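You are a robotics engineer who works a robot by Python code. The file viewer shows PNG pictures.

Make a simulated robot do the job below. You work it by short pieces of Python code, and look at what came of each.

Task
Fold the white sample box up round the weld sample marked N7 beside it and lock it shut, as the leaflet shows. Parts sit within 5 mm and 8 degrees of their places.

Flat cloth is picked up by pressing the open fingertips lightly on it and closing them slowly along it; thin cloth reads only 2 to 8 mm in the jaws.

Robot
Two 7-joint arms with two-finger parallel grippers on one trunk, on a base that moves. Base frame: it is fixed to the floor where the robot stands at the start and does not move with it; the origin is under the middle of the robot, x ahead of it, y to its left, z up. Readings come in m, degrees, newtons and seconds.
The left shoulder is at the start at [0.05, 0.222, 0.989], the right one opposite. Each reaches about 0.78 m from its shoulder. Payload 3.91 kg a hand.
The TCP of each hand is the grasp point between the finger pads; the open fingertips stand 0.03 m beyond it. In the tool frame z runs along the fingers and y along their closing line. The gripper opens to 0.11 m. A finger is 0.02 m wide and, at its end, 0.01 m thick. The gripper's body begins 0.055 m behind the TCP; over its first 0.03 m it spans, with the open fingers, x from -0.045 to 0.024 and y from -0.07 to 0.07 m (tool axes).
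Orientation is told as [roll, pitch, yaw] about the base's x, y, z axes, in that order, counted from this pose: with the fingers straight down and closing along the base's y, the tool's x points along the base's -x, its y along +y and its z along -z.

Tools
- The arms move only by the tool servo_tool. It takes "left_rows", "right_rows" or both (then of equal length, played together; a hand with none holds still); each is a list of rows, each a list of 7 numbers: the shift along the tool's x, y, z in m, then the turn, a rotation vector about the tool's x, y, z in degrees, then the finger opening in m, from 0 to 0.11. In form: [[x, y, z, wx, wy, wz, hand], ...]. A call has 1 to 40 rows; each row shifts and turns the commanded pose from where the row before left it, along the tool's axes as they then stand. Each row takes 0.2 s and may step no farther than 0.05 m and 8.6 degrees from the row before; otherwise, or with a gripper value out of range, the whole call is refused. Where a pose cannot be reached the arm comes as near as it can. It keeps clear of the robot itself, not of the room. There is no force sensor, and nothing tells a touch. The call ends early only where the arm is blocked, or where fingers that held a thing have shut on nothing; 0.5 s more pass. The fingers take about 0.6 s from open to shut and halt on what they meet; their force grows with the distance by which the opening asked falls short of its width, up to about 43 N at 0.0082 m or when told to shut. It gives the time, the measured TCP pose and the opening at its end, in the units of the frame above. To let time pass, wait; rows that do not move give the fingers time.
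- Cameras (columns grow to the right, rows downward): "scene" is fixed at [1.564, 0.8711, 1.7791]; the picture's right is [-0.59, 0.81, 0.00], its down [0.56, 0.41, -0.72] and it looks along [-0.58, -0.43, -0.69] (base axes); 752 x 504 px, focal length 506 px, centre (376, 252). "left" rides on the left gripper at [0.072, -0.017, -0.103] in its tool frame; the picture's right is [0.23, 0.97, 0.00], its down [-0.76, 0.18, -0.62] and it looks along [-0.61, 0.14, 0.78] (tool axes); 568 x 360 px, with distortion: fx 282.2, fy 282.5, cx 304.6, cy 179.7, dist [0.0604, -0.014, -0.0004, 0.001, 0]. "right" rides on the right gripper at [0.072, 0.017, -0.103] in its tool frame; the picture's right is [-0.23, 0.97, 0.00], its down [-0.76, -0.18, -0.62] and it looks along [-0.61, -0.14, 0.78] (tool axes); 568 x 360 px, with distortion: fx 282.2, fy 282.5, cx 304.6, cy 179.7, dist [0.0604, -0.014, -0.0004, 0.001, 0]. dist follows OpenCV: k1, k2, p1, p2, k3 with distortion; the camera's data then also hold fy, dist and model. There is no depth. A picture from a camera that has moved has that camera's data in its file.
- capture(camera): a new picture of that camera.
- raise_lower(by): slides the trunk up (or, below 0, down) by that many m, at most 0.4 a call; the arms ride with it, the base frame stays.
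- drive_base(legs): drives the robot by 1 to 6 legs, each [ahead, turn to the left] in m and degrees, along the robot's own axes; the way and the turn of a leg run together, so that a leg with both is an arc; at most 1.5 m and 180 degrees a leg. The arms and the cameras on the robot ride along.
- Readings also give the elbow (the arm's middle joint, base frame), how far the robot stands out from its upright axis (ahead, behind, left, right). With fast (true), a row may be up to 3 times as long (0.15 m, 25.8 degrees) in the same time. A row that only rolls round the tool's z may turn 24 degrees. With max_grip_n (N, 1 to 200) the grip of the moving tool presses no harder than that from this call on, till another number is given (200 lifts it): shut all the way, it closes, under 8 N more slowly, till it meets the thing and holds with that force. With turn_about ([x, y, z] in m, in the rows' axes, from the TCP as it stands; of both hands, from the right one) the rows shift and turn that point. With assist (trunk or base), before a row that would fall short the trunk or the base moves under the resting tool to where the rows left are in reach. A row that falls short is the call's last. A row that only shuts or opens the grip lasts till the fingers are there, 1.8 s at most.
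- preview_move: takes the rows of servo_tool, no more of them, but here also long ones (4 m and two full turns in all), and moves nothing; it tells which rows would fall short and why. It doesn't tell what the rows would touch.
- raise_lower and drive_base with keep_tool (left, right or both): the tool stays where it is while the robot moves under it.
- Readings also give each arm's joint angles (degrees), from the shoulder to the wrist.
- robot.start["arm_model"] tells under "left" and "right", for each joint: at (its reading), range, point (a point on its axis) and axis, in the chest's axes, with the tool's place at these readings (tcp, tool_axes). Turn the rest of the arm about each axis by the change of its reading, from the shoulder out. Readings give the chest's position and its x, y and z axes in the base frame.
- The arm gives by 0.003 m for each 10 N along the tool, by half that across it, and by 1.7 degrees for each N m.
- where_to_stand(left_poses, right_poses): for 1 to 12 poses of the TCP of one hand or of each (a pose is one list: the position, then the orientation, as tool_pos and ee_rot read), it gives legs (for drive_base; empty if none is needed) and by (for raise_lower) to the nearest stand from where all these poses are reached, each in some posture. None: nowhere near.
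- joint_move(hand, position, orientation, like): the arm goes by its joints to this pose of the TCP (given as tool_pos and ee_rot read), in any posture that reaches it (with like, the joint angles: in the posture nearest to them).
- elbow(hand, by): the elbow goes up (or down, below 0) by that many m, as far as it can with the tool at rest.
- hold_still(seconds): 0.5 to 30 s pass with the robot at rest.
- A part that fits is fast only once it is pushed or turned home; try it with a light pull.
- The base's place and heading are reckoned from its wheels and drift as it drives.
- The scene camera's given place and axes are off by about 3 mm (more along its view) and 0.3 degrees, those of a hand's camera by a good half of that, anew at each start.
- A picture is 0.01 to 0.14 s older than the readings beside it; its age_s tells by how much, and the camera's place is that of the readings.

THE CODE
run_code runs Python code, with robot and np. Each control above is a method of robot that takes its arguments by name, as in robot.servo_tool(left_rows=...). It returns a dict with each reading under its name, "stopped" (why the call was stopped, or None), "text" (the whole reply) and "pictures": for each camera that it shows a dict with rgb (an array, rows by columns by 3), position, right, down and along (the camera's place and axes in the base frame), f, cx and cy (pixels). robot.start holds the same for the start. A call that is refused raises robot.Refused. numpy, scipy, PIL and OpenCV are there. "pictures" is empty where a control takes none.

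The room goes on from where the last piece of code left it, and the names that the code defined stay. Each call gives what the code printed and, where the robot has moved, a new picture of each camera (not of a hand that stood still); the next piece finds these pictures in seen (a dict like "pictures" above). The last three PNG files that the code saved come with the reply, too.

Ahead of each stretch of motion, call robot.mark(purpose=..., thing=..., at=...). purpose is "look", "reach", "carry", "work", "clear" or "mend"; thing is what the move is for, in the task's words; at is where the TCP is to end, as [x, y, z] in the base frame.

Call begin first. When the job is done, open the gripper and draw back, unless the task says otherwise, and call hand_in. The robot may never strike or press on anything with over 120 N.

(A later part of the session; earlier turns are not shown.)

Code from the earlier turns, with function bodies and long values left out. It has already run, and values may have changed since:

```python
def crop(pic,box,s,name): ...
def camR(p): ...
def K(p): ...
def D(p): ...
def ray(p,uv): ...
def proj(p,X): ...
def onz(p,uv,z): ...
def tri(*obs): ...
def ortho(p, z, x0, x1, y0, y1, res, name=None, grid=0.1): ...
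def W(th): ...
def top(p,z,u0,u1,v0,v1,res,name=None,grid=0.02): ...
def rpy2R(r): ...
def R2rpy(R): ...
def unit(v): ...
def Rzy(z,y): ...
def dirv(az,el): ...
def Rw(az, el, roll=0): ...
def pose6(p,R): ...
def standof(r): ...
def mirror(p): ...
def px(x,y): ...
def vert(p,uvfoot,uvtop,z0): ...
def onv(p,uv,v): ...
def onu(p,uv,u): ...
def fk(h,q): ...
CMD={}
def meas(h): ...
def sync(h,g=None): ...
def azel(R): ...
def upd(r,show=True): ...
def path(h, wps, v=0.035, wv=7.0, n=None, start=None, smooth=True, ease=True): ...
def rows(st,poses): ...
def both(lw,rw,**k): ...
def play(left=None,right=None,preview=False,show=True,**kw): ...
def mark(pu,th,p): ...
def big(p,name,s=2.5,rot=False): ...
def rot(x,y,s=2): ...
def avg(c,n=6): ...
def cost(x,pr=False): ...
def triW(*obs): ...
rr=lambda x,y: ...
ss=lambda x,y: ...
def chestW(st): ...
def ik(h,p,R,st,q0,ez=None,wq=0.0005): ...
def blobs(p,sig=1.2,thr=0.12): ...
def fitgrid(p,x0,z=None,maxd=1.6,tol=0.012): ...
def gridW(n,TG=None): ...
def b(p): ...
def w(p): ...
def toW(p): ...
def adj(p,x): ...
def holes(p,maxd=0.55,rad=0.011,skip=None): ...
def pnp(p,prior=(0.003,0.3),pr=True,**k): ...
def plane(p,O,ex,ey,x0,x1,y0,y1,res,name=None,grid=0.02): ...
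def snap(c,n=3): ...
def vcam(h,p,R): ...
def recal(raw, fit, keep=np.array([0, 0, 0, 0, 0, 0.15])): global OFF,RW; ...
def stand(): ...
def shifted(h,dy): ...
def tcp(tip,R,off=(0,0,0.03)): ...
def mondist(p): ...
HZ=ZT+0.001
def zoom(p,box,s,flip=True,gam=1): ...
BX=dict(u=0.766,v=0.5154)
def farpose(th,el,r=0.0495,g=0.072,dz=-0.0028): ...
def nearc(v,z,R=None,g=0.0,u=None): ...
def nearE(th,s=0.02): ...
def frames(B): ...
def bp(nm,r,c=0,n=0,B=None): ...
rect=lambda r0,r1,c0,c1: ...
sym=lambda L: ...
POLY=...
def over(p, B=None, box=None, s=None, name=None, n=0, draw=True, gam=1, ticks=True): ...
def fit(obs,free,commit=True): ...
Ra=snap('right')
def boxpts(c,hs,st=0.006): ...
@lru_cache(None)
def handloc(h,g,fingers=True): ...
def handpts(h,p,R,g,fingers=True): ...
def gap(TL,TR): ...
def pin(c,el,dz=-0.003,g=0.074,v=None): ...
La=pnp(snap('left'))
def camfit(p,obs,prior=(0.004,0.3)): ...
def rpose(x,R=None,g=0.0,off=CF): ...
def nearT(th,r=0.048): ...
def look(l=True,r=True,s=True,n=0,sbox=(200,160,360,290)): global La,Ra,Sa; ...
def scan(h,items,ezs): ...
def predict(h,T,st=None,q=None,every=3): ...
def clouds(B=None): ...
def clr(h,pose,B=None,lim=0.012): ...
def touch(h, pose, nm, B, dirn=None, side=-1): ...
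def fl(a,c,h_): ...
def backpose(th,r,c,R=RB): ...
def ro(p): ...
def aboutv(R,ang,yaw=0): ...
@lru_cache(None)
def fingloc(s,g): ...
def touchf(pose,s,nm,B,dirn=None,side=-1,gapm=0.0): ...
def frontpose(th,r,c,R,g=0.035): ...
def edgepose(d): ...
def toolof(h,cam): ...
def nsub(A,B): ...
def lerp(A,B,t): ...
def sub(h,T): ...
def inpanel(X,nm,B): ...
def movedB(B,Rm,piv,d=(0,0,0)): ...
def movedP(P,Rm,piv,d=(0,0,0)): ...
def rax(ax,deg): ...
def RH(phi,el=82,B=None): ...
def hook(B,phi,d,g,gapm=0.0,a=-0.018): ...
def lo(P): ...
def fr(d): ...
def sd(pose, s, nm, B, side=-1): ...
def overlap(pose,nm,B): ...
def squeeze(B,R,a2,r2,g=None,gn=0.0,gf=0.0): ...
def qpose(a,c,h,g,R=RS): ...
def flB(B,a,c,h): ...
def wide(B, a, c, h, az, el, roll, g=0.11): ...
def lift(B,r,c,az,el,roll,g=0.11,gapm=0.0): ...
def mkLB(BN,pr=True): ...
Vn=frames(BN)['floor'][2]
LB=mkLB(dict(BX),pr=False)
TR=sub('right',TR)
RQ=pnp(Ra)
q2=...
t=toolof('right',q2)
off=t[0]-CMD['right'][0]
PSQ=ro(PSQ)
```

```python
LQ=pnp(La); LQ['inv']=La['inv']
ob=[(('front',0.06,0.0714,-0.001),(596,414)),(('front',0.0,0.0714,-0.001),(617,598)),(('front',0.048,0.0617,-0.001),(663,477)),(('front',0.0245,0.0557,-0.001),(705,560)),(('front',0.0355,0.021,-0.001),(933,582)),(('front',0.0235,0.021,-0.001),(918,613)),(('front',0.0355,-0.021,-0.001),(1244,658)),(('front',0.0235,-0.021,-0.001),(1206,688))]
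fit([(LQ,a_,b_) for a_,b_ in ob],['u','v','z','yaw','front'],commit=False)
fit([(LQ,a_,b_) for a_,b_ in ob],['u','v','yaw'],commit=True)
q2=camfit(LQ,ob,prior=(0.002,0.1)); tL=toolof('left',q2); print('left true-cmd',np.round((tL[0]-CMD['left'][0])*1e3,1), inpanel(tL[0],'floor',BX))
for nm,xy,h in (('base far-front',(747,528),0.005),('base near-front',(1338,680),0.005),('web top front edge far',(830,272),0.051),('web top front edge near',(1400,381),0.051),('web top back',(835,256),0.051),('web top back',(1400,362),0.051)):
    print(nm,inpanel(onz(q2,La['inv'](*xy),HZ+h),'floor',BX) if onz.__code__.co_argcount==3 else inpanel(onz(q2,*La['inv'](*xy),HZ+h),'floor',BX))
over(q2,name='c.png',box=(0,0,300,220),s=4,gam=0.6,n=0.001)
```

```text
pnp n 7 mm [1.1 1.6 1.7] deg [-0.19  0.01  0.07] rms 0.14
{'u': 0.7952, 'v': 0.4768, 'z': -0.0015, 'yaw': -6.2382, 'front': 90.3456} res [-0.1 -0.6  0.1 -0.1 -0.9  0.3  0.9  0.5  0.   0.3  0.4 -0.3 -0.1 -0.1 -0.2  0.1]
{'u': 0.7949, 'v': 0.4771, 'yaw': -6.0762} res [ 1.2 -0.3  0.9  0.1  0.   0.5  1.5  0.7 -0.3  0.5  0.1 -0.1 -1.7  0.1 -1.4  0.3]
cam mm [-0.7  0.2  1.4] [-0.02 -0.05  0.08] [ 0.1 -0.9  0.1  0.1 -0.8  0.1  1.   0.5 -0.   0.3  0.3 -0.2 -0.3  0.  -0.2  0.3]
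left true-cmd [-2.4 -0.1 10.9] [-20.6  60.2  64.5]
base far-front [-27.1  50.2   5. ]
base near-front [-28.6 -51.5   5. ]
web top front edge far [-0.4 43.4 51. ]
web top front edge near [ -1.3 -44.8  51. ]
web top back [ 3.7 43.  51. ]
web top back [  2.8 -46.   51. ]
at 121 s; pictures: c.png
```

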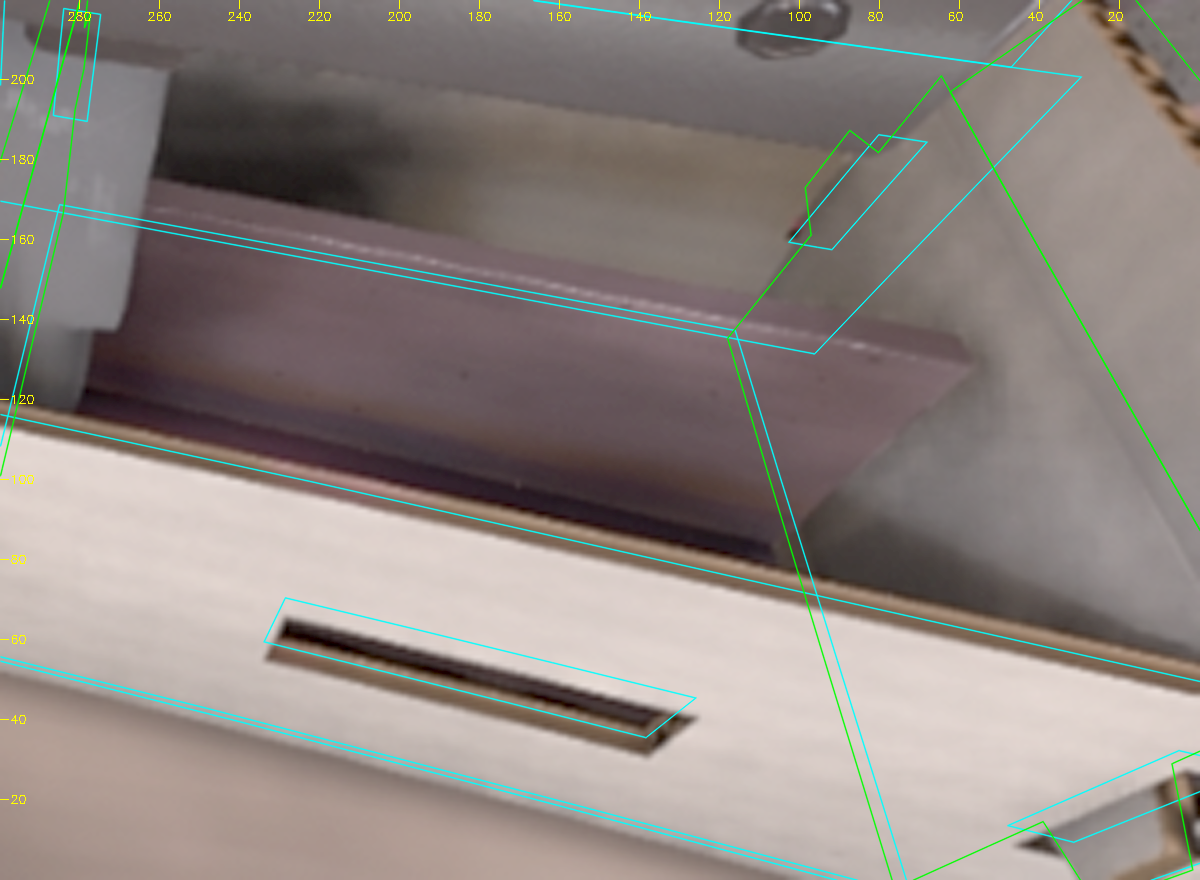

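```python
BX.update(near=91.5,far=90.3)
def two(c1,h1,c2,h2,a=-0.0165):
    g=np.hypot(c1-c2,h1-h2); R=RH(90-np.degrees(np.arctan2(h2-h1,c1-c2))); return [flB(BX,a,(c1+c2)/2,(h1+h2)/2)-R[:,2]*0.03,R,min(g,0.11)]
LOFF=np.array([-0.0024,0.0,0.0045])
DF=[two(0.0635,0.050,0.040,0.050),two(0.0635,0.068,0.012,0.071),two(0.061,0.076,-0.022,0.085),two(0.055,0.0755,-0.05,0.091),two(0.045,0.073,-0.0638,0.089),two(0.044,0.069,-0.0655,0.077),two(0.044,0.066,-0.058,0.072),two(0.043,0.063,-0.049,0.067),two(0.042,0.060,-0.042,0.061),two(0.041,0.0565,-0.040,0.0565)]
for p in DF: print(np.round(p[0],4),round(p[2],4),clr('left',p,dict(BX,fd=100),lim=0.02))
print(gap(DF,[[CMD['right'][0],CMD['right'][1],0.087]])); predict('left',DF)
```

```text
[0.7809 0.5306 0.9608] 0.0235 {'front': 15.0, 'far': 5.0, 'fd': 1.0, 'sample': 5.0}
[0.7796 0.5184 0.9803] 0.0516 {'front': 17.0, 'far': 9.0, 'fd': 9.0}
[0.7778 0.5018 0.9912] 0.0835 {'far': 16.0, 'fd': 16.0}
[0.7761 0.486  0.9938] 0.1061 {'far': 14.0, 'nd': 7.0, 'fd': 14.0}
[0.7748 0.4741 0.9915] 0.11 {'front': 19.0, 'far': 12.0, 'nd': 8.0, 'fd': 12.0}
[0.7745 0.4707 0.9838] 0.1098 {'front': 18.0, 'near': 18.0, 'far': 9.0, 'nd': 8.0, 'fd': 8.0, 'sample': 19.0}
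[0.7748 0.474  0.9798] 0.1022 {'front': 17.0, 'near': 12.0, 'far': 7.0, 'nd': 0.0, 'fd': 6.0, 'sample': 16.0}
[0.7752 0.4775 0.9758] 0.0921 {'front': 16.0, 'near': 7.0, 'far': 6.0, 'nd': 1.0, 'fd': 3.0, 'sample': 14.0}
[0.7754 0.4795 0.9713] 0.084 {'front': 16.0, 'near': 6.0, 'far': 7.0, 'nd': 2.0, 'fd': 1.0, 'sample': 11.0}
[0.7754 0.4797 0.9673] 0.081 {'front': 16.0, 'near': 7.0, 'far': 8.0, 'nd': 1.0, 'fd': 1.0, 'sample': 8.0}
[79 65 45 25 12  7 14 19 20 19]
l 0 [0.781 0.531 0.961] [ 91.  57. -97.  94.  90. -78.   5.] 0.0 elb [0.48 0.57 1.18] clear 0.13
l 3 [0.776 0.486 0.994] [ 93.  57. -94.  98.  99. -81.   8.] 0.0 elb [0.48 0.57 1.19] clear 0.141
l 6 [0.775 0.474 0.98 ] [ 93.  57. -96. 102.  93. -80.  14.] 0.0 elb [0.48 0.57 1.19] clear 0.14
l 9 [0.775 0.48  0.967] [ 93.  56. -98. 103.  88. -79.  16.] 0.0 elb [0.48 0.57 1.18] clear 0.137
at 121 s; pictures: none, as the robot has not moved
```

```python
DF=[two(0.0635,0.050,0.040,0.050,-0.0195),two(0.0635,0.068,0.012,0.071),two(0.061,0.076,-0.022,0.085),two(0.055,0.0745,-0.05,0.091),two(0.047,0.069,-0.0605,0.090),two(0.045,0.063,-0.0635,0.079),two(0.044,0.061,-0.055,0.074),two(0.043,0.060,-0.047,0.068),two(0.042,0.058,-0.042,0.061),two(0.041,0.0565,-0.040,0.0565)]
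for p in DF: print(np.round(p[0],4),round(p[2],4),clr('left',p,dict(BX,fd=100),lim=0.012))
print(gap(DF,[[CMD['right'][0],CMD['right'][1],0.087]]))
PLU=[CMD['left'][0]+[0,0,0.006],CMD['left'][1],0.0]
TL=sub('left',[PLU,[PLU[0],PLU[1],0.013]]+[lo(p) for p in DF]); play(left=TL,preview=True);
```

```text
[0.7779 0.531  0.9608] 0.0235 {'far': 5.0, 'fd': 0.0, 'sample': 8.0}
[0.7796 0.5184 0.9803] 0.0516 {'far': 9.0, 'fd': 9.0}
[0.7778 0.5018 0.9912] 0.0835 {}
[0.7761 0.4863 0.9932] 0.1063 {'nd': 7.0}
[0.7753 0.4782 0.9898] 0.1095 {'far': 7.0, 'nd': 7.0, 'fd': 7.0}
[0.7749 0.4743 0.9815] 0.1097 {'far': 4.0, 'nd': 6.0, 'fd': 2.0}
[0.7752 0.4776 0.9781] 0.0998 {'far': 5.0, 'nd': 2.0, 'fd': 1.0, 'sample': 11.0}
[0.7754 0.4798 0.9747] 0.0904 {'near': 8.0, 'far': 6.0, 'nd': 1.0, 'fd': 1.0, 'sample': 11.0}
[0.7755 0.4802 0.9703] 0.0841 {'near': 6.0, 'far': 7.0, 'nd': 2.0, 'fd': 1.0, 'sample': 9.0}
[0.7754 0.4797 0.9673] 0.081 {'near': 7.0, 'far': 8.0, 'nd': 1.0, 'fd': 1.0, 'sample': 8.0}
[79 65 45 25 17 13 19 21 20 19]
12 rows: every row is in reach
at 121 s; pictures: scene
```

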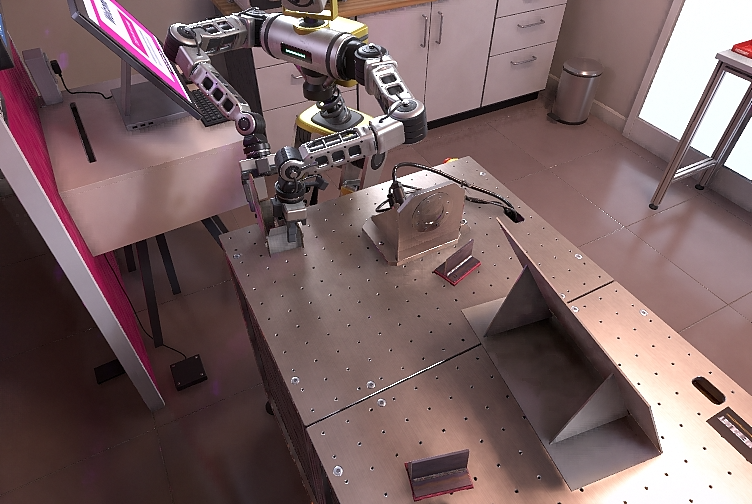

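```python
DF[0]=two(0.078,0.054,0.038,0.054,-0.0195); DF[1]=two(0.078,0.072,0.006,0.075); DF[2]=two(0.068,0.077,-0.03,0.087)
TL=sub('left',[PLU,[PLU[0],PLU[1],0.02]]+[lo(p) for p in DF[:6]])
mark('work','dust flaps of the sample box',DF[-1][0])
play(left=TL,show=True); BX.update(fd=78); look(sbox=(200,140,360,280)); over(La,name='c.png',box=(0,0,568,260),s=2.5 if False else 2)
```

```text
t 123.6 stopped: None chest z 1.1766
left W [0.7776 0.4742 0.9808] [-57.1  80.5 -51.3] g 0.1098 err mm [ 0.4 -0.1  3.8] deg [ 1.  -0.1 -0.2] q [ 93.  57. -96. 100.  97. -79.  11.] elb [0.48 0.57 1.18]
right W [0.7881 0.3905 0.9483] [83.3 51.1 -0.5] g 0.0874 err mm [ 1.8 -3.2  0.6] deg [-0.1 -0.3 -0.2] q [ 102.   -3. -118.   92. -114.   32. -124.] elb [0.86 0.04 1.23]
at 124 s; pictures: scene, left, a.png, b.png, c.png
```

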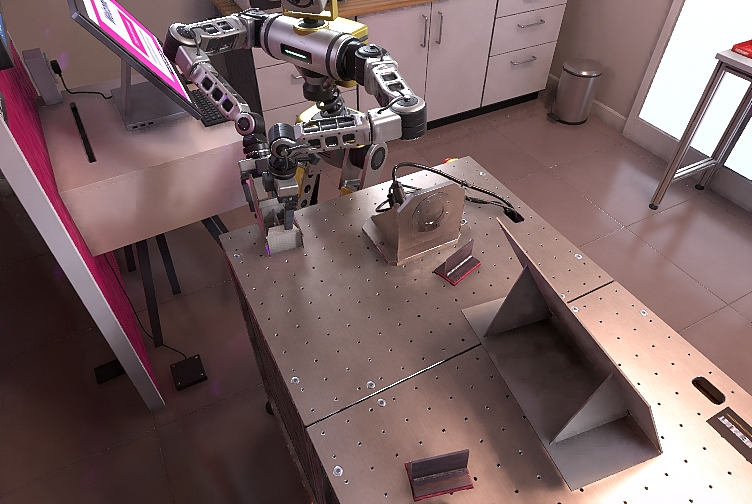

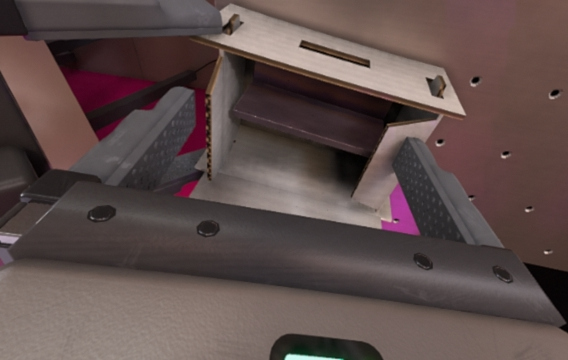

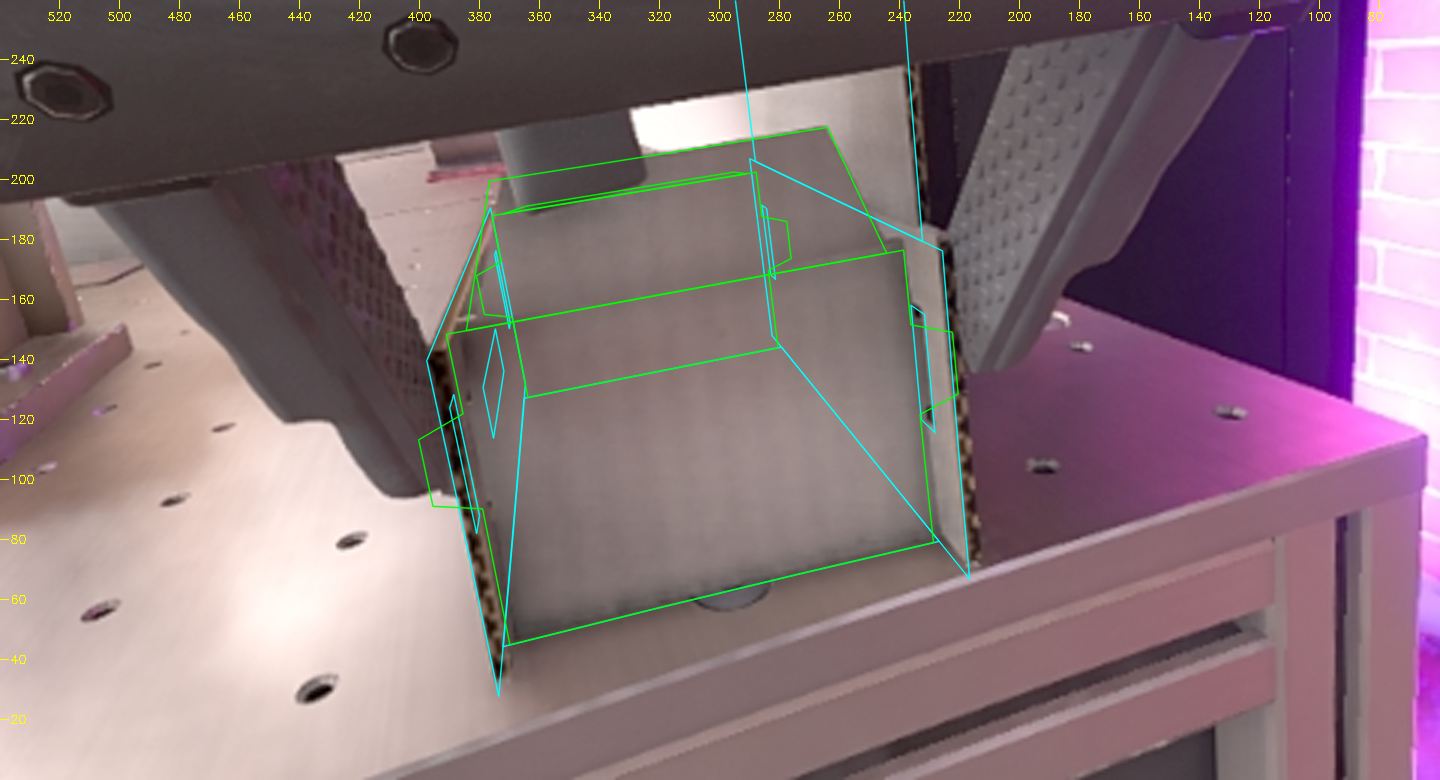

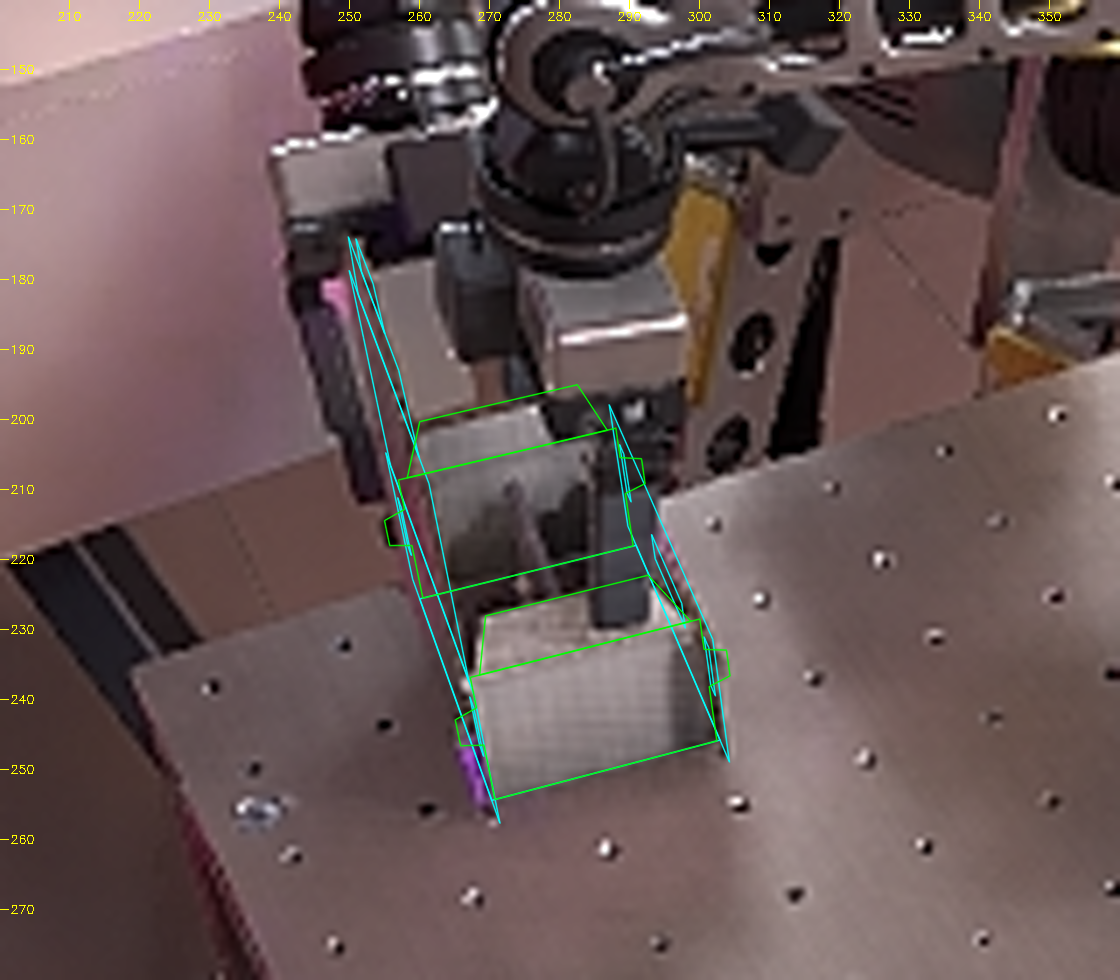

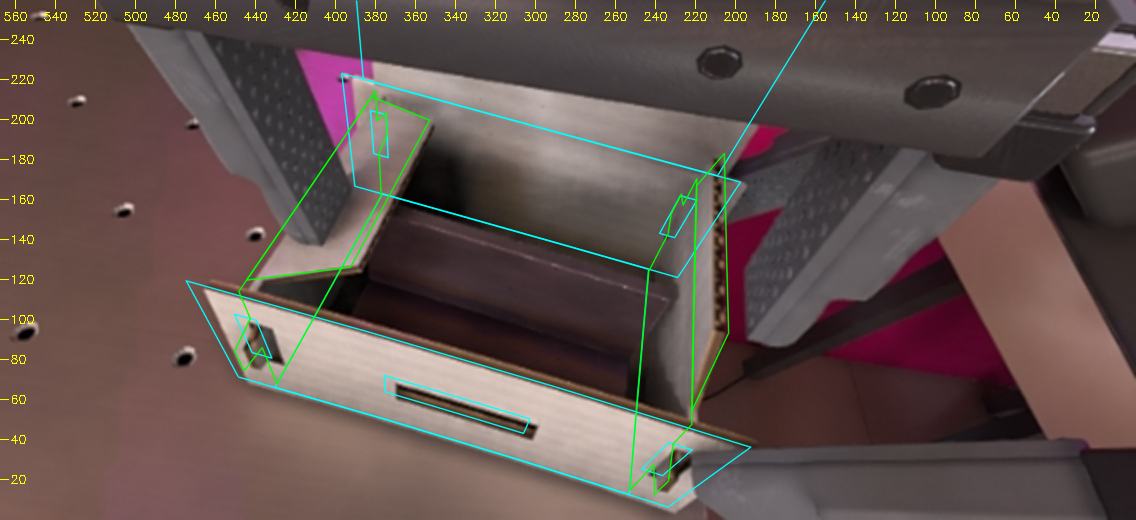

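```python
ob=[(('front',0.06,0.0714,-0.001),(203,289)),(('front',0.0,0.0714,-0.001),(247,381)),(('front',0.0355,0.021,-0.001),(395,383)),(('front',0.0235,0.021,-0.001),(396,399)),(('front',0.0355,-0.021,-0.001),(538,425)),(('front',0.0235,-0.021,-0.001),(532,439)),(('front',0,-0.0714,-0.001),(673,513)),(('back',0.0622,0.0714,0.001),(349,75))]
q2=camfit(La,ob,prior=(0.003,0.15)); tL=toolof('left',q2); off=tL[0]-CMD['left'][0]; print('left true-cmd',np.round(off*1e3,1))
LOFF=np.array([-0.0024,np.clip(off[1],-0.003,0.003),np.clip(off[2]-0.001,0.003,0.0065)])
TL=sub('left',[lo(p) for p in DF[6:]])
play(left=TL,show=True); BX.update(fd=103,nd=102); look(sbox=(200,140,360,280)); over(La,name='c.png',box=(100,0,520,260),s=3)
```

```text
cam mm [0.2 4.3 2.4] [-0.36  0.24  0.04] [ 1.5  0.4 -0.3 -0.1  0.2  0.6  0.5  0.7 -0.6 -0.3 -0.1 -0.2 -0.6  0.5 -0.9 -2. ]
left true-cmd [-1.7  2.7  6. ]
t 124.9 stopped: None chest z 1.1766
left W [0.7787 0.4722 0.9707] [-13.2  83.6  -7.1] g 0.081 err mm [ 0.9 -4.8  8.3] deg [-0.8 -0.3 -0.1] q [ 93.  56. -98. 104.  90. -78.  16.] elb [0.48 0.57 1.19]
right W [0.7891 0.392  0.9466] [83.2 51.1 -0.4] g 0.0874 err mm [ 2.8 -1.7 -1.1] deg [-0.1 -0.2 -0.4] q [ 102.   -4. -118.   91. -114.   32. -124.] elb [0.86 0.04 1.23]
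at 125 s; pictures: scene, left, a.png, b.png, c.png
```

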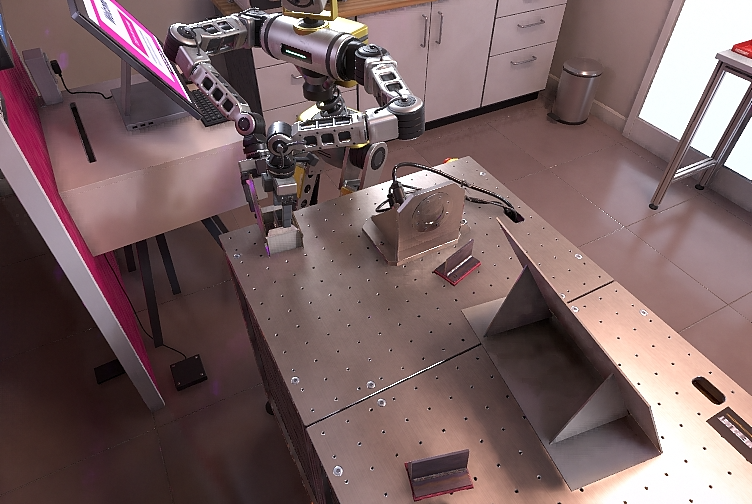

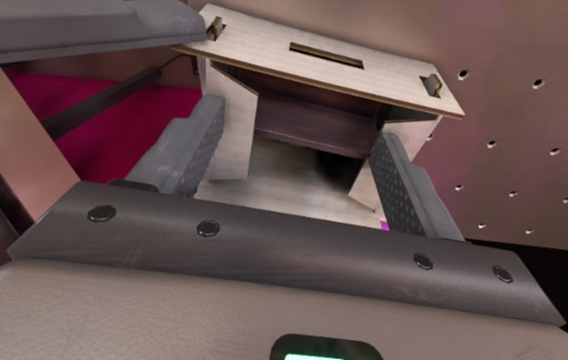

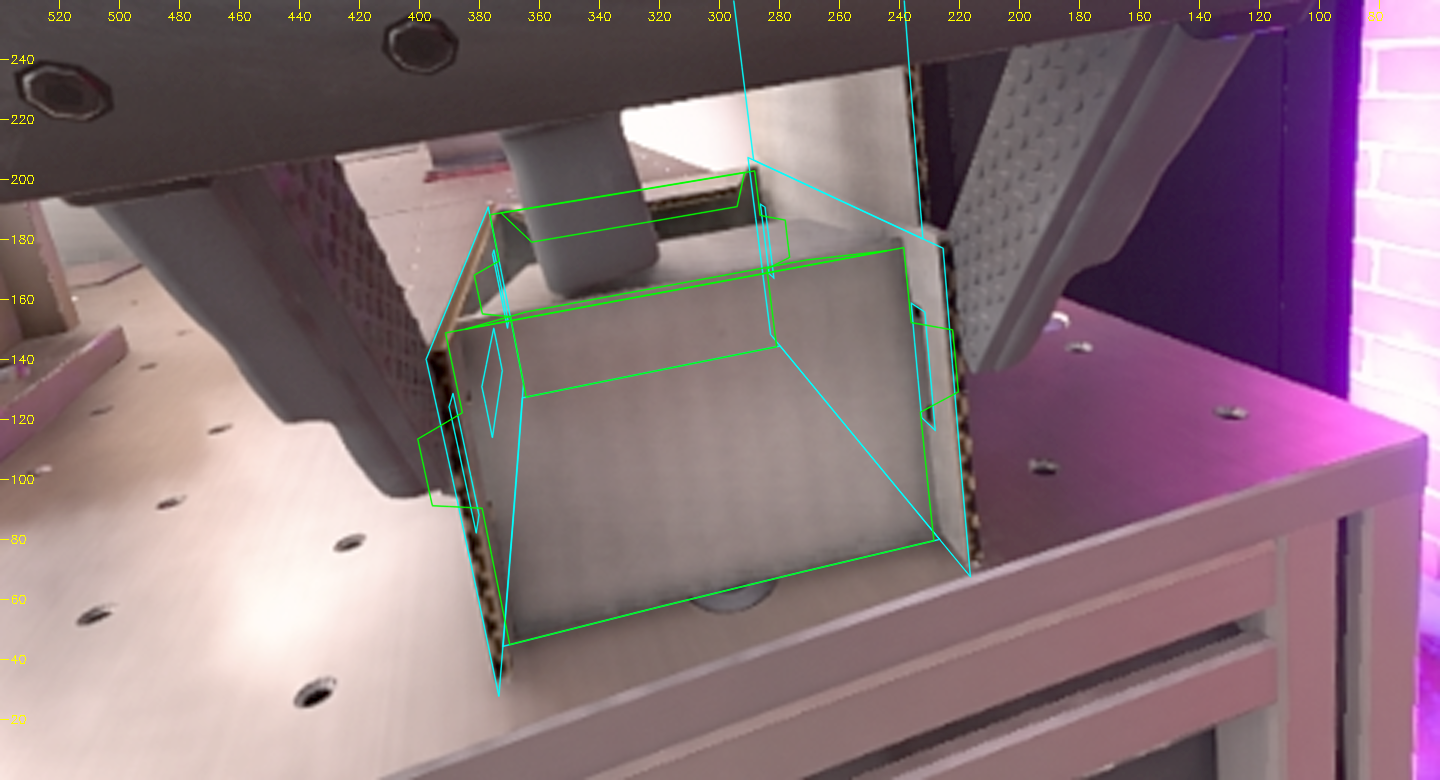

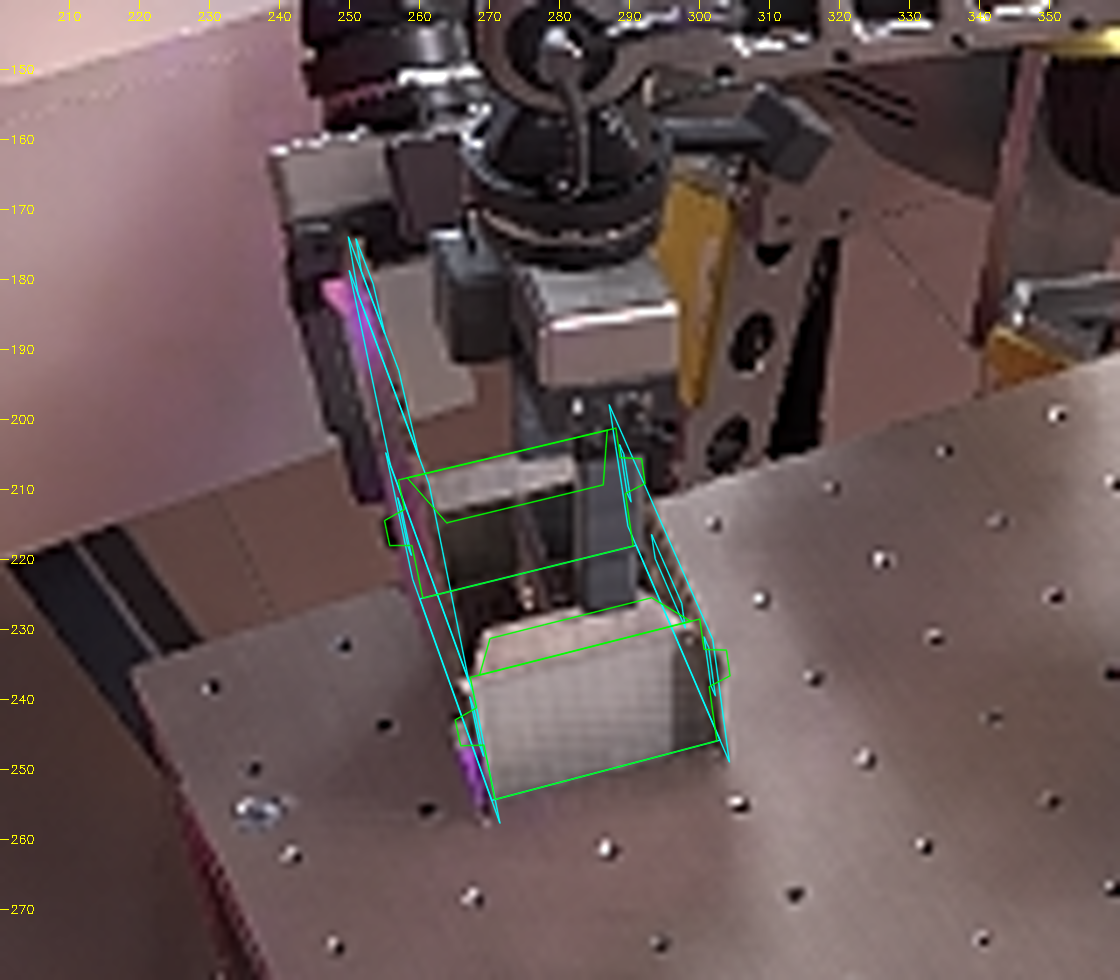

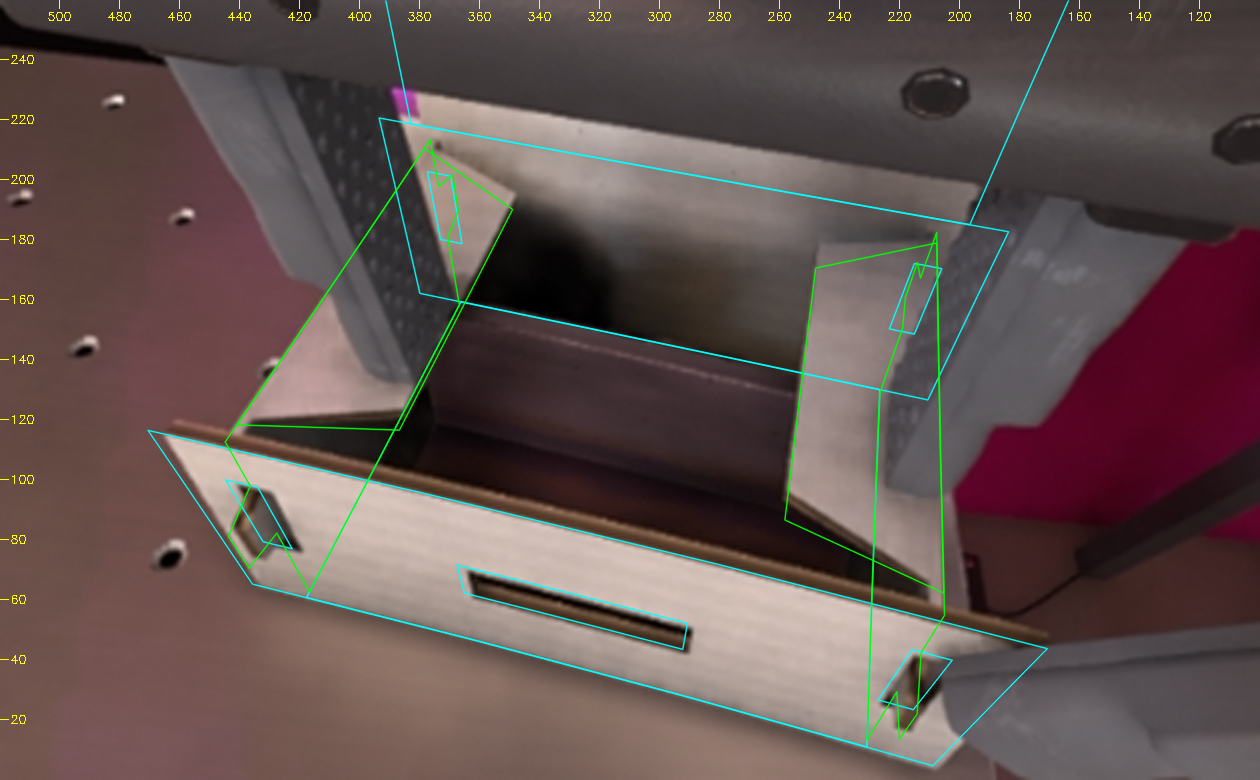

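```python
ob=[(('front',0.06,0.0714,-0.001),(165,435)),(('front',0.0,0.0714,-0.001),(259,583)),(('front',0.0355,0.021,-0.001),(468,571)),(('front',0.0235,0.021,-0.001),(472,595)),(('front',0.0355,-0.021,-0.001),(693,629)),(('front',0.0235,-0.021,-0.001),(688,654)),(('front',0,-0.0714,-0.001),(938,769)),(('front',0.06,-0.0714,-0.001),(1049,645))]
q2=camfit(La,ob,prior=(0.003,0.15)); q2['inv']=La['inv']; tL=toolof('left',q2); off=tL[0]-CMD['left'][0]; print('left true-cmd',np.round(off*1e3,1))
fit([(q2,('fd',0.0245,0.0295,-0.001),(516,192)),(q2,('fd',0.0245,-0.0295,-0.001),(403,409)),(q2,('nd',0.0245,0.0295,-0.001),(818,243)),(q2,('nd',0.0245,-0.0295,-0.001),(786,492))],['fd','nd'])
print(inpanel(np.array([[0,0.0405,0.03],[0,-0.0405,0.03]])@tL[1].T+tL[0],'floor',BX))
```

```text
cam mm [-2.4  1.5  2. ] [-0.   -0.31 -0.01] [ 0.7  0.1 -1.  -1.4  0.6  1.  -0.3 -0.3 -0.3  1.1 -0.3  0.8  0.7  0.6 -0.2 -1.7]
left true-cmd [-3.2 -3.4 12.1]
{'fd': 88.3195, 'nd': 86.5271} res [-1.8  0.6 -2.   0.5 -1.7 -1.1 -2.8 -0.9]
[[-16.4  34.5  63.3]
 [-16.3 -46.5  64.1]]
at 125 s; pictures: none, as the robot has not moved
```

```python
LOFF=np.array([-0.0025,0.0005,0.0])
T=[lo(two(0.0385,0.054,-0.0355,0.054)),lo(two(0.0345,0.053,-0.0325,0.053)),lo(two(0.0345,0.0495,-0.0325,0.0495)),lo(two(0.0345,0.047,-0.0325,0.047))]
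play(left=T,show=True); BX.update(fd=105,nd=105); look(s=False); over(La,name='c.png',box=(100,0,520,260),s=3)
```

```text
t 126.0 stopped: None chest z 1.1775
left W [0.7791 0.4746 0.9681] [-13.5  83.6  -7.2] g 0.0675 err mm [ 1.1 -5.1 10.3] deg [-0.8 -0.2 -0.3] q [ 93.  56. -98. 103.  89. -78.  16.] elb [0.49 0.57 1.18]
right W [0.7869 0.3942 0.9481] [83.1 51.1 -0.5] g 0.0874 err mm [0.7 0.6 0.4] deg [-0.1 -0.3 -0.4] q [ 102.   -4. -118.   91. -114.   32. -124.] elb [0.86 0.03 1.23]
at 126 s; pictures: scene, left, a.png, c.png
```

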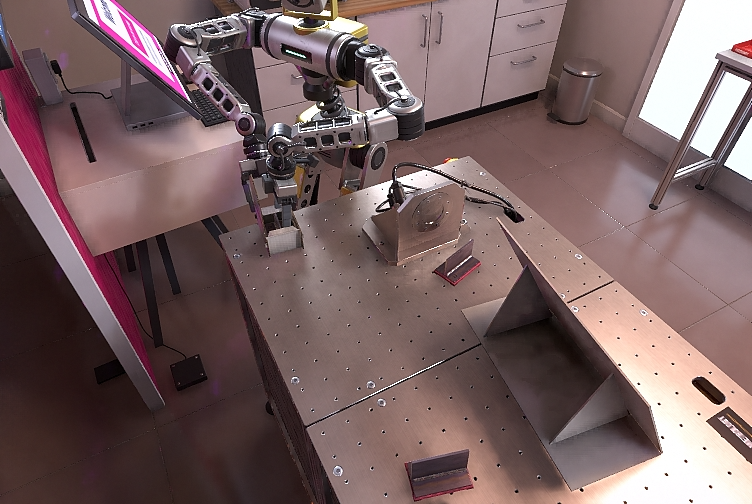

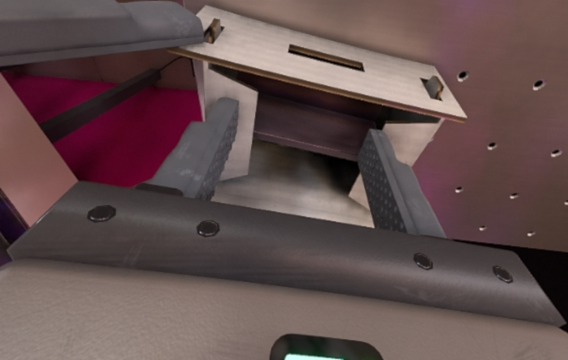

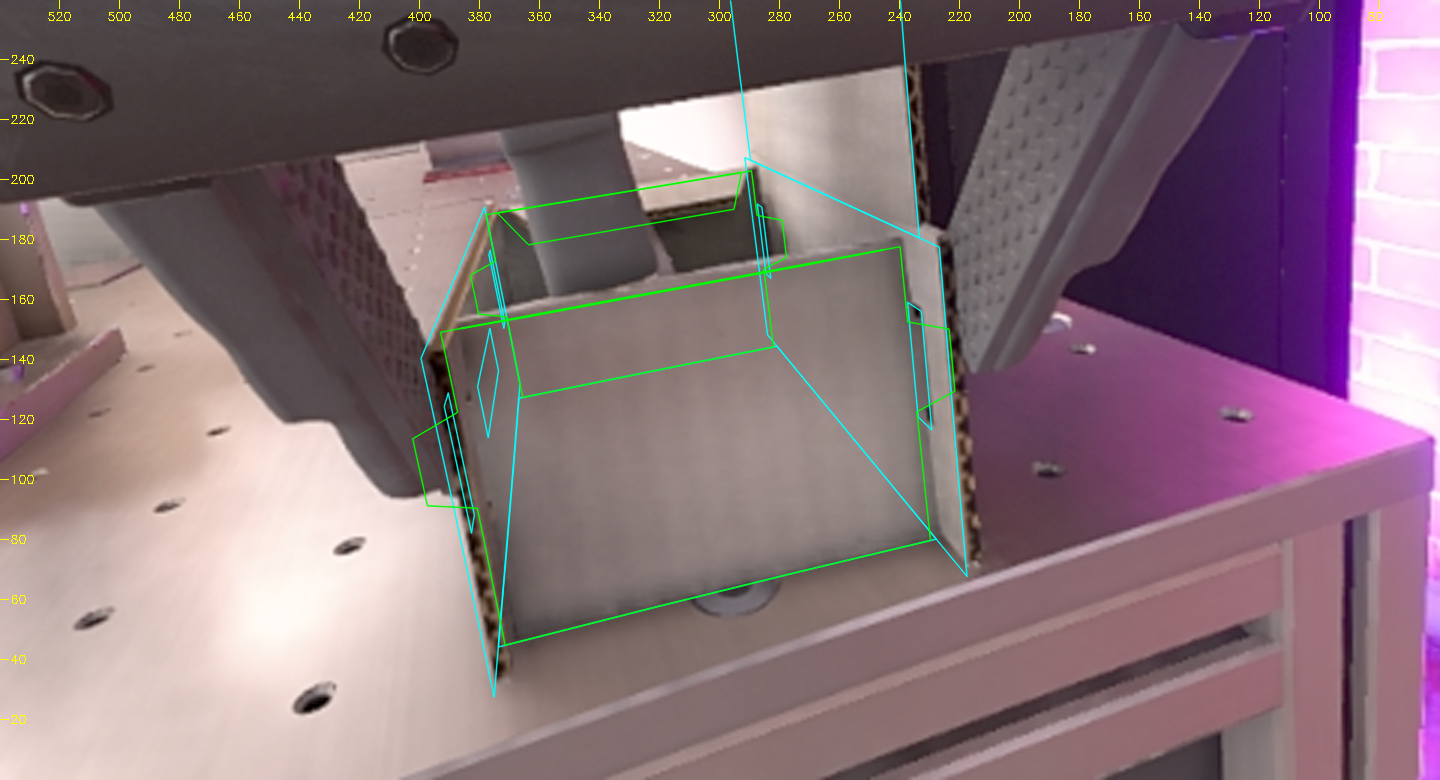

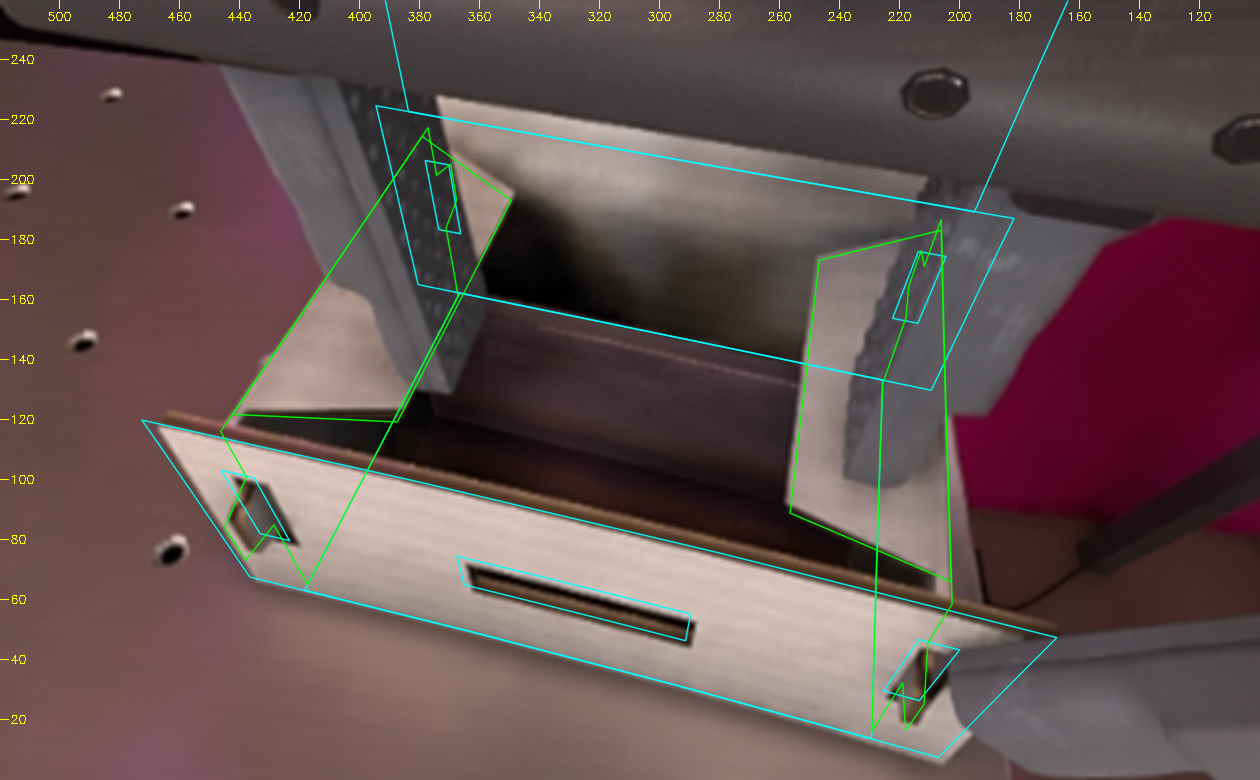

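```python
T=[lo(two(0.037,0.0455,-0.030,0.0455)),lo(two(0.0385,0.043,-0.0285,0.043))]
play(left=T,show=True); look(s=False); over(La,name='c.png',box=(100,0,520,260),s=3)
```

```text
t 126.8 stopped: None chest z 1.178
left W [0.7786 0.4752 0.9661] [-21.   83.7 -14.6] g 0.0675 err mm [ 0.2 -8.5 12.3] deg [-1.6  0.1 -0.4] q [ 92.  56. -97. 102.  90. -78.  15.] elb [0.49 0.57 1.18]
right W [0.7869 0.3942 0.9481] [83.1 51.1 -0.5] g 0.0874 err mm [0.7 0.6 0.4] deg [-0.1 -0.3 -0.4] q [ 102.   -4. -118.   90. -113.   32. -124.] elb [0.86 0.03 1.23]
at 127 s; pictures: scene, a.png, c.png
```

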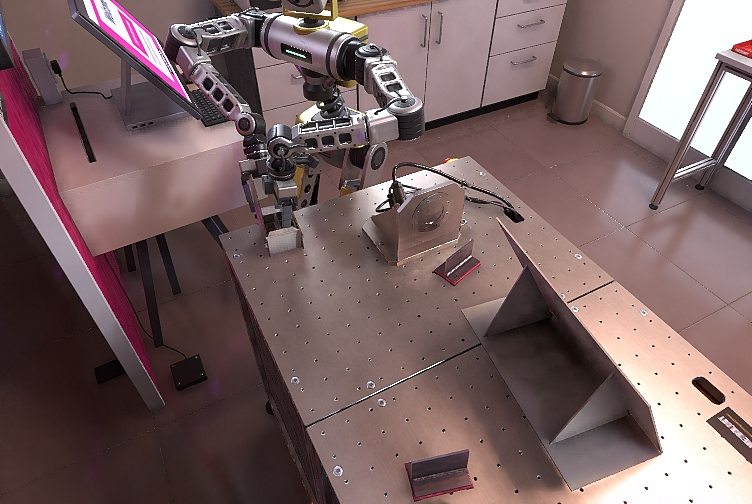

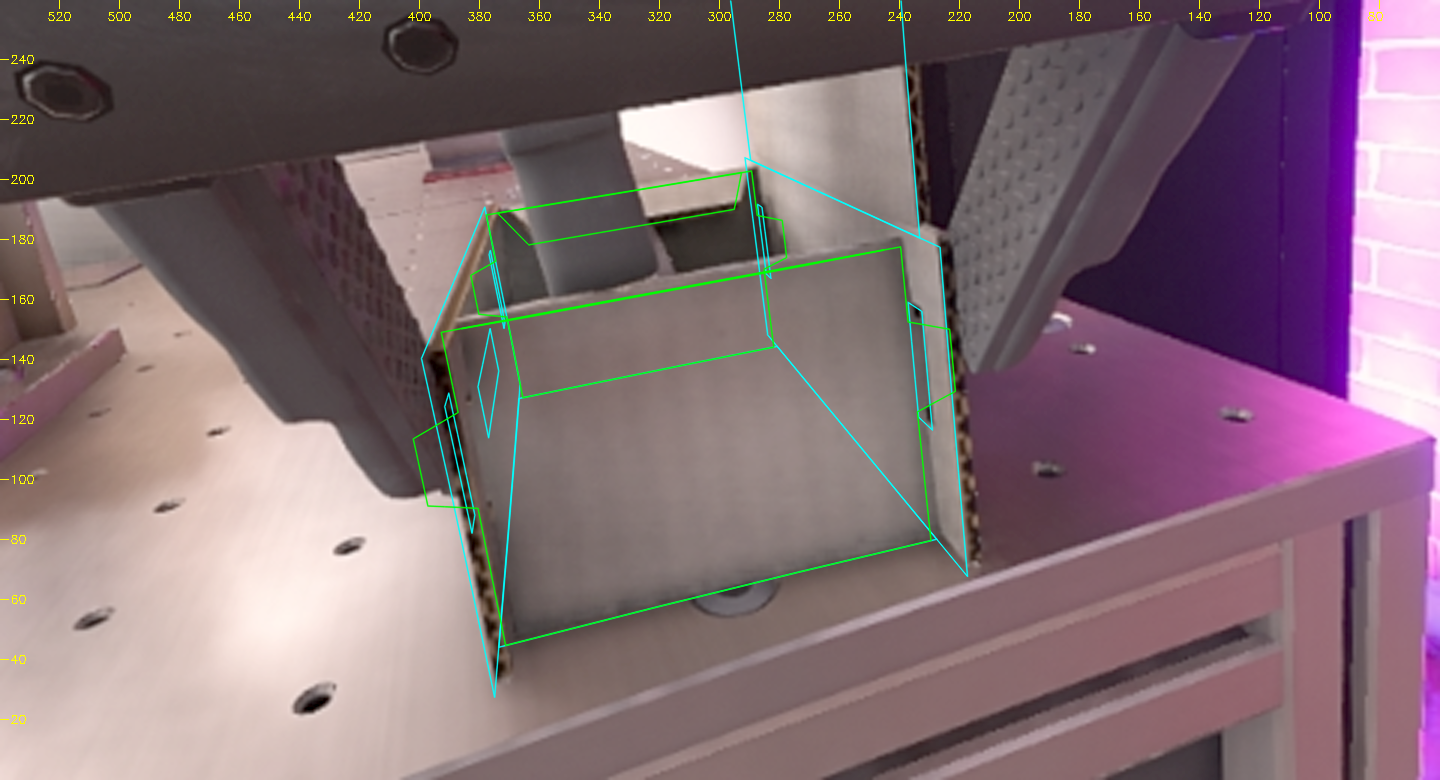

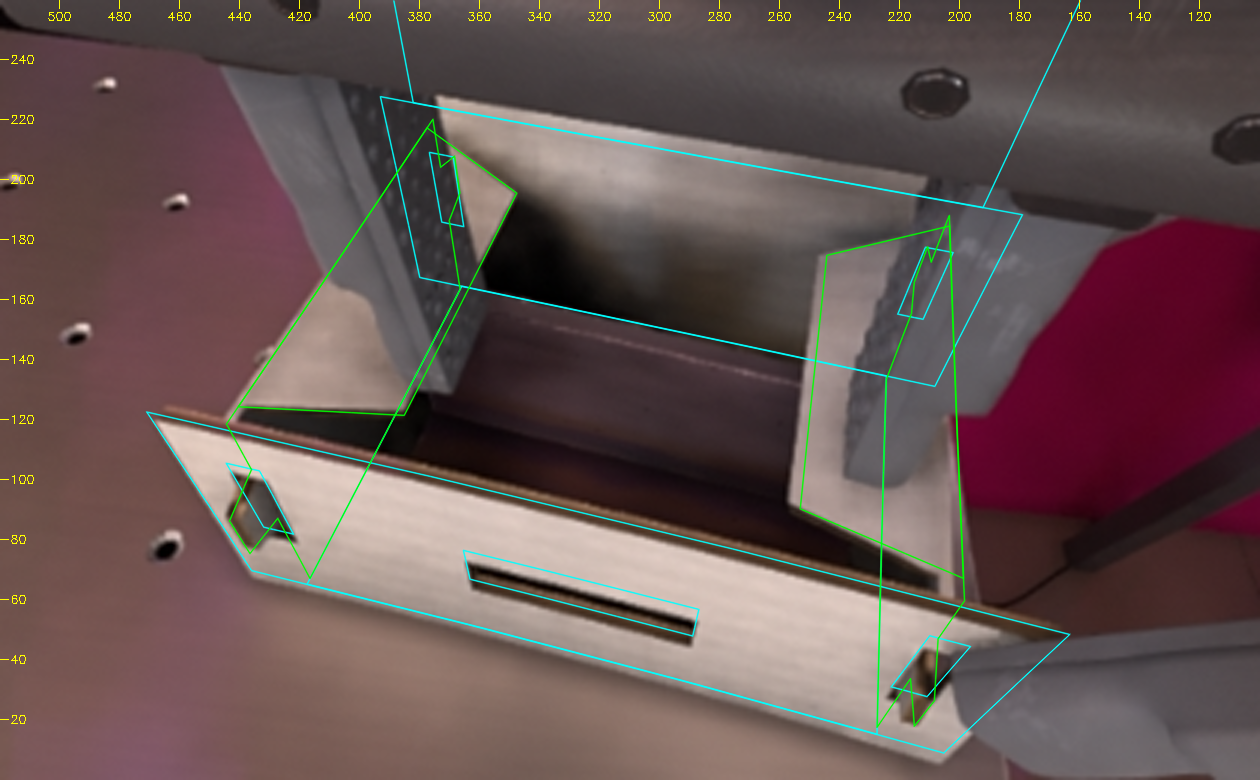

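```python
print(POLY['lid'],POLY['flap'],POLY['tong'])
def lp(a,c,h,el,g=0.0,off=(0,0,0.03),az=0): 
    R=Rw(BX['yaw']+az,el); return [flB(BX,a,c,h)-R@np.array(off),R,g]
LOFF=np.array([-0.0025,0.001,0.004])
Bt=dict(BX,fd=50,nd=50)
TL=path('left',[lo(lp(-0.016,0.001,0.085,84,0.066)),lo(lp(-0.012,0.025,0.15,84,0.02)),lo(lp(0.012,0.042,0.188,85)),lo(lp(0.045,0.043,0.196,86)),lo(lp(0.064,0.042,0.186,87)),lo(lp(0.060,0.040,0.168,87))],v=0.022)
for p in TL: print(np.round(p[0],3),round(p[2],3),clr('left',[p[0]+LOFF,p[1],p[2]],Bt,lim=0.015))
print(gap(TL,[[CMD['right'][0],CMD['right'][1],0.087]])); predict('left',TL)
```

```text
[[(0, -0.0635), (0.0885, -0.0635), (0.0885, 0.0635), (0, 0.0635)]] [[(0, 0.0485), (0.03, 0.04), (0.03, -0.04), (0, -0.0485)]] [[(0, 0.0185), (0.0168, 0.0135), (0.0168, -0.0135), (0, -0.0185)]]
[0.778 0.481 0.965] 0.067 {'far': 12.0, 'nd': 1.0, 'fd': 1.0, 'sample': 10.0}
[0.778 0.479 0.986] 0.066 {'nd': 4.0, 'fd': 3.0}
[0.779 0.481 1.007] 0.056 {}
[0.78  0.489 1.027] 0.042 {}
[0.783 0.498 1.046] 0.028 {}
[0.787 0.506 1.065] 0.016 {}
[0.798 0.514 1.084] 0.008 {}
[0.813 0.517 1.096] 0.0 {}
[0.834 0.515 1.102] 0.0 {}
[0.856 0.513 1.1  ] 0.0 {'flap': 12.0}
[0.863 0.51  1.085] 0.0 {'flap': 11.0, 'tong': 14.0}
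[0.86  0.51  1.075] 0.0 {'flap': 7.0, 'tong': 8.0}
[ 26  33  42  57  75  93 113 125 128 131 126 120]
l 0 [0.778 0.481 0.965] [ 93.  56. -98. 102.  89. -78.  15.] 0.0 elb [0.48 0.57 1.18] clear 0.136
l 3 [0.78  0.489 1.027] [ 99.  56. -95. 100.  94. -86.  13.] 0.0 elb [0.48 0.57 1.2 ] clear 0.16
l 6 [0.798 0.514 1.084] [104.  52. -92.  90.  98. -94.   7.] 0.0 elb [0.5  0.56 1.23] clear 0.179
l 9 [0.856 0.513 1.1  ] [104.  39. -92.  71.  98. -96.   2.] 0.0 elb [0.56 0.53 1.24] clear 0.201
l 11 [0.86  0.51  1.075] [102.  38. -93.  72.  97. -94.   2.] 0.0 elb [0.56 0.53 1.23] clear 0.192
at 127 s; pictures: none, as the robot has not moved
```

```python
TL=path('left',[lo(lp(-0.016,0.001,0.085,84,0.066)),lo(lp(-0.012,0.025,0.15,84,0.02)),lo(lp(0.012,0.040,0.188,85)),lo(lp(0.045,0.040,0.196,86)),lo(lp(0.064,0.036,0.186,87)),lo(lp(0.060,0.032,0.165,87))],v=0.024)
print([clr('left',[p[0]+LOFF,p[1],p[2]],Bt,lim=0.015) for p in TL[2:]])
mark('reach','lid of the sample box',TL[-1][0])
play(left=TL,show=True); BX.update(fd=50,nd=50); look(sbox=(200,140,360,280)); over(La,name='c.png',box=(100,0,520,260),s=3)
```

```text
[{}, {}, {}, {}, {}, {}, {'flap': 12.0, 'tong': 14.0}, {'flap': 11.0, 'tong': 10.0}, {'flap': 7.0, 'tong': 6.0}]
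t 129.5 stopped: None chest z 1.1781
left W [0.86   0.5005 1.0722] [-6.2 87.1  0. ] g 0.0 err mm [ 1.1 -1.2  0.2] deg [ 0.   0.1 -0.1] q [102.  38. -94.  74.  98. -93.   4.] elb [0.56 0.54 1.23]
right W [0.7872 0.3938 0.9481] [83.5 51.1 -0.4] g 0.0874 err mm [1.  0.2 0.4] deg [-0.1 -0.2 -0.1] q [ 102.   -4. -118.   91. -114.   32. -123.] elb [0.86 0.03 1.23]
at 129 s; pictures: scene, left, a.png, b.png, c.png
```

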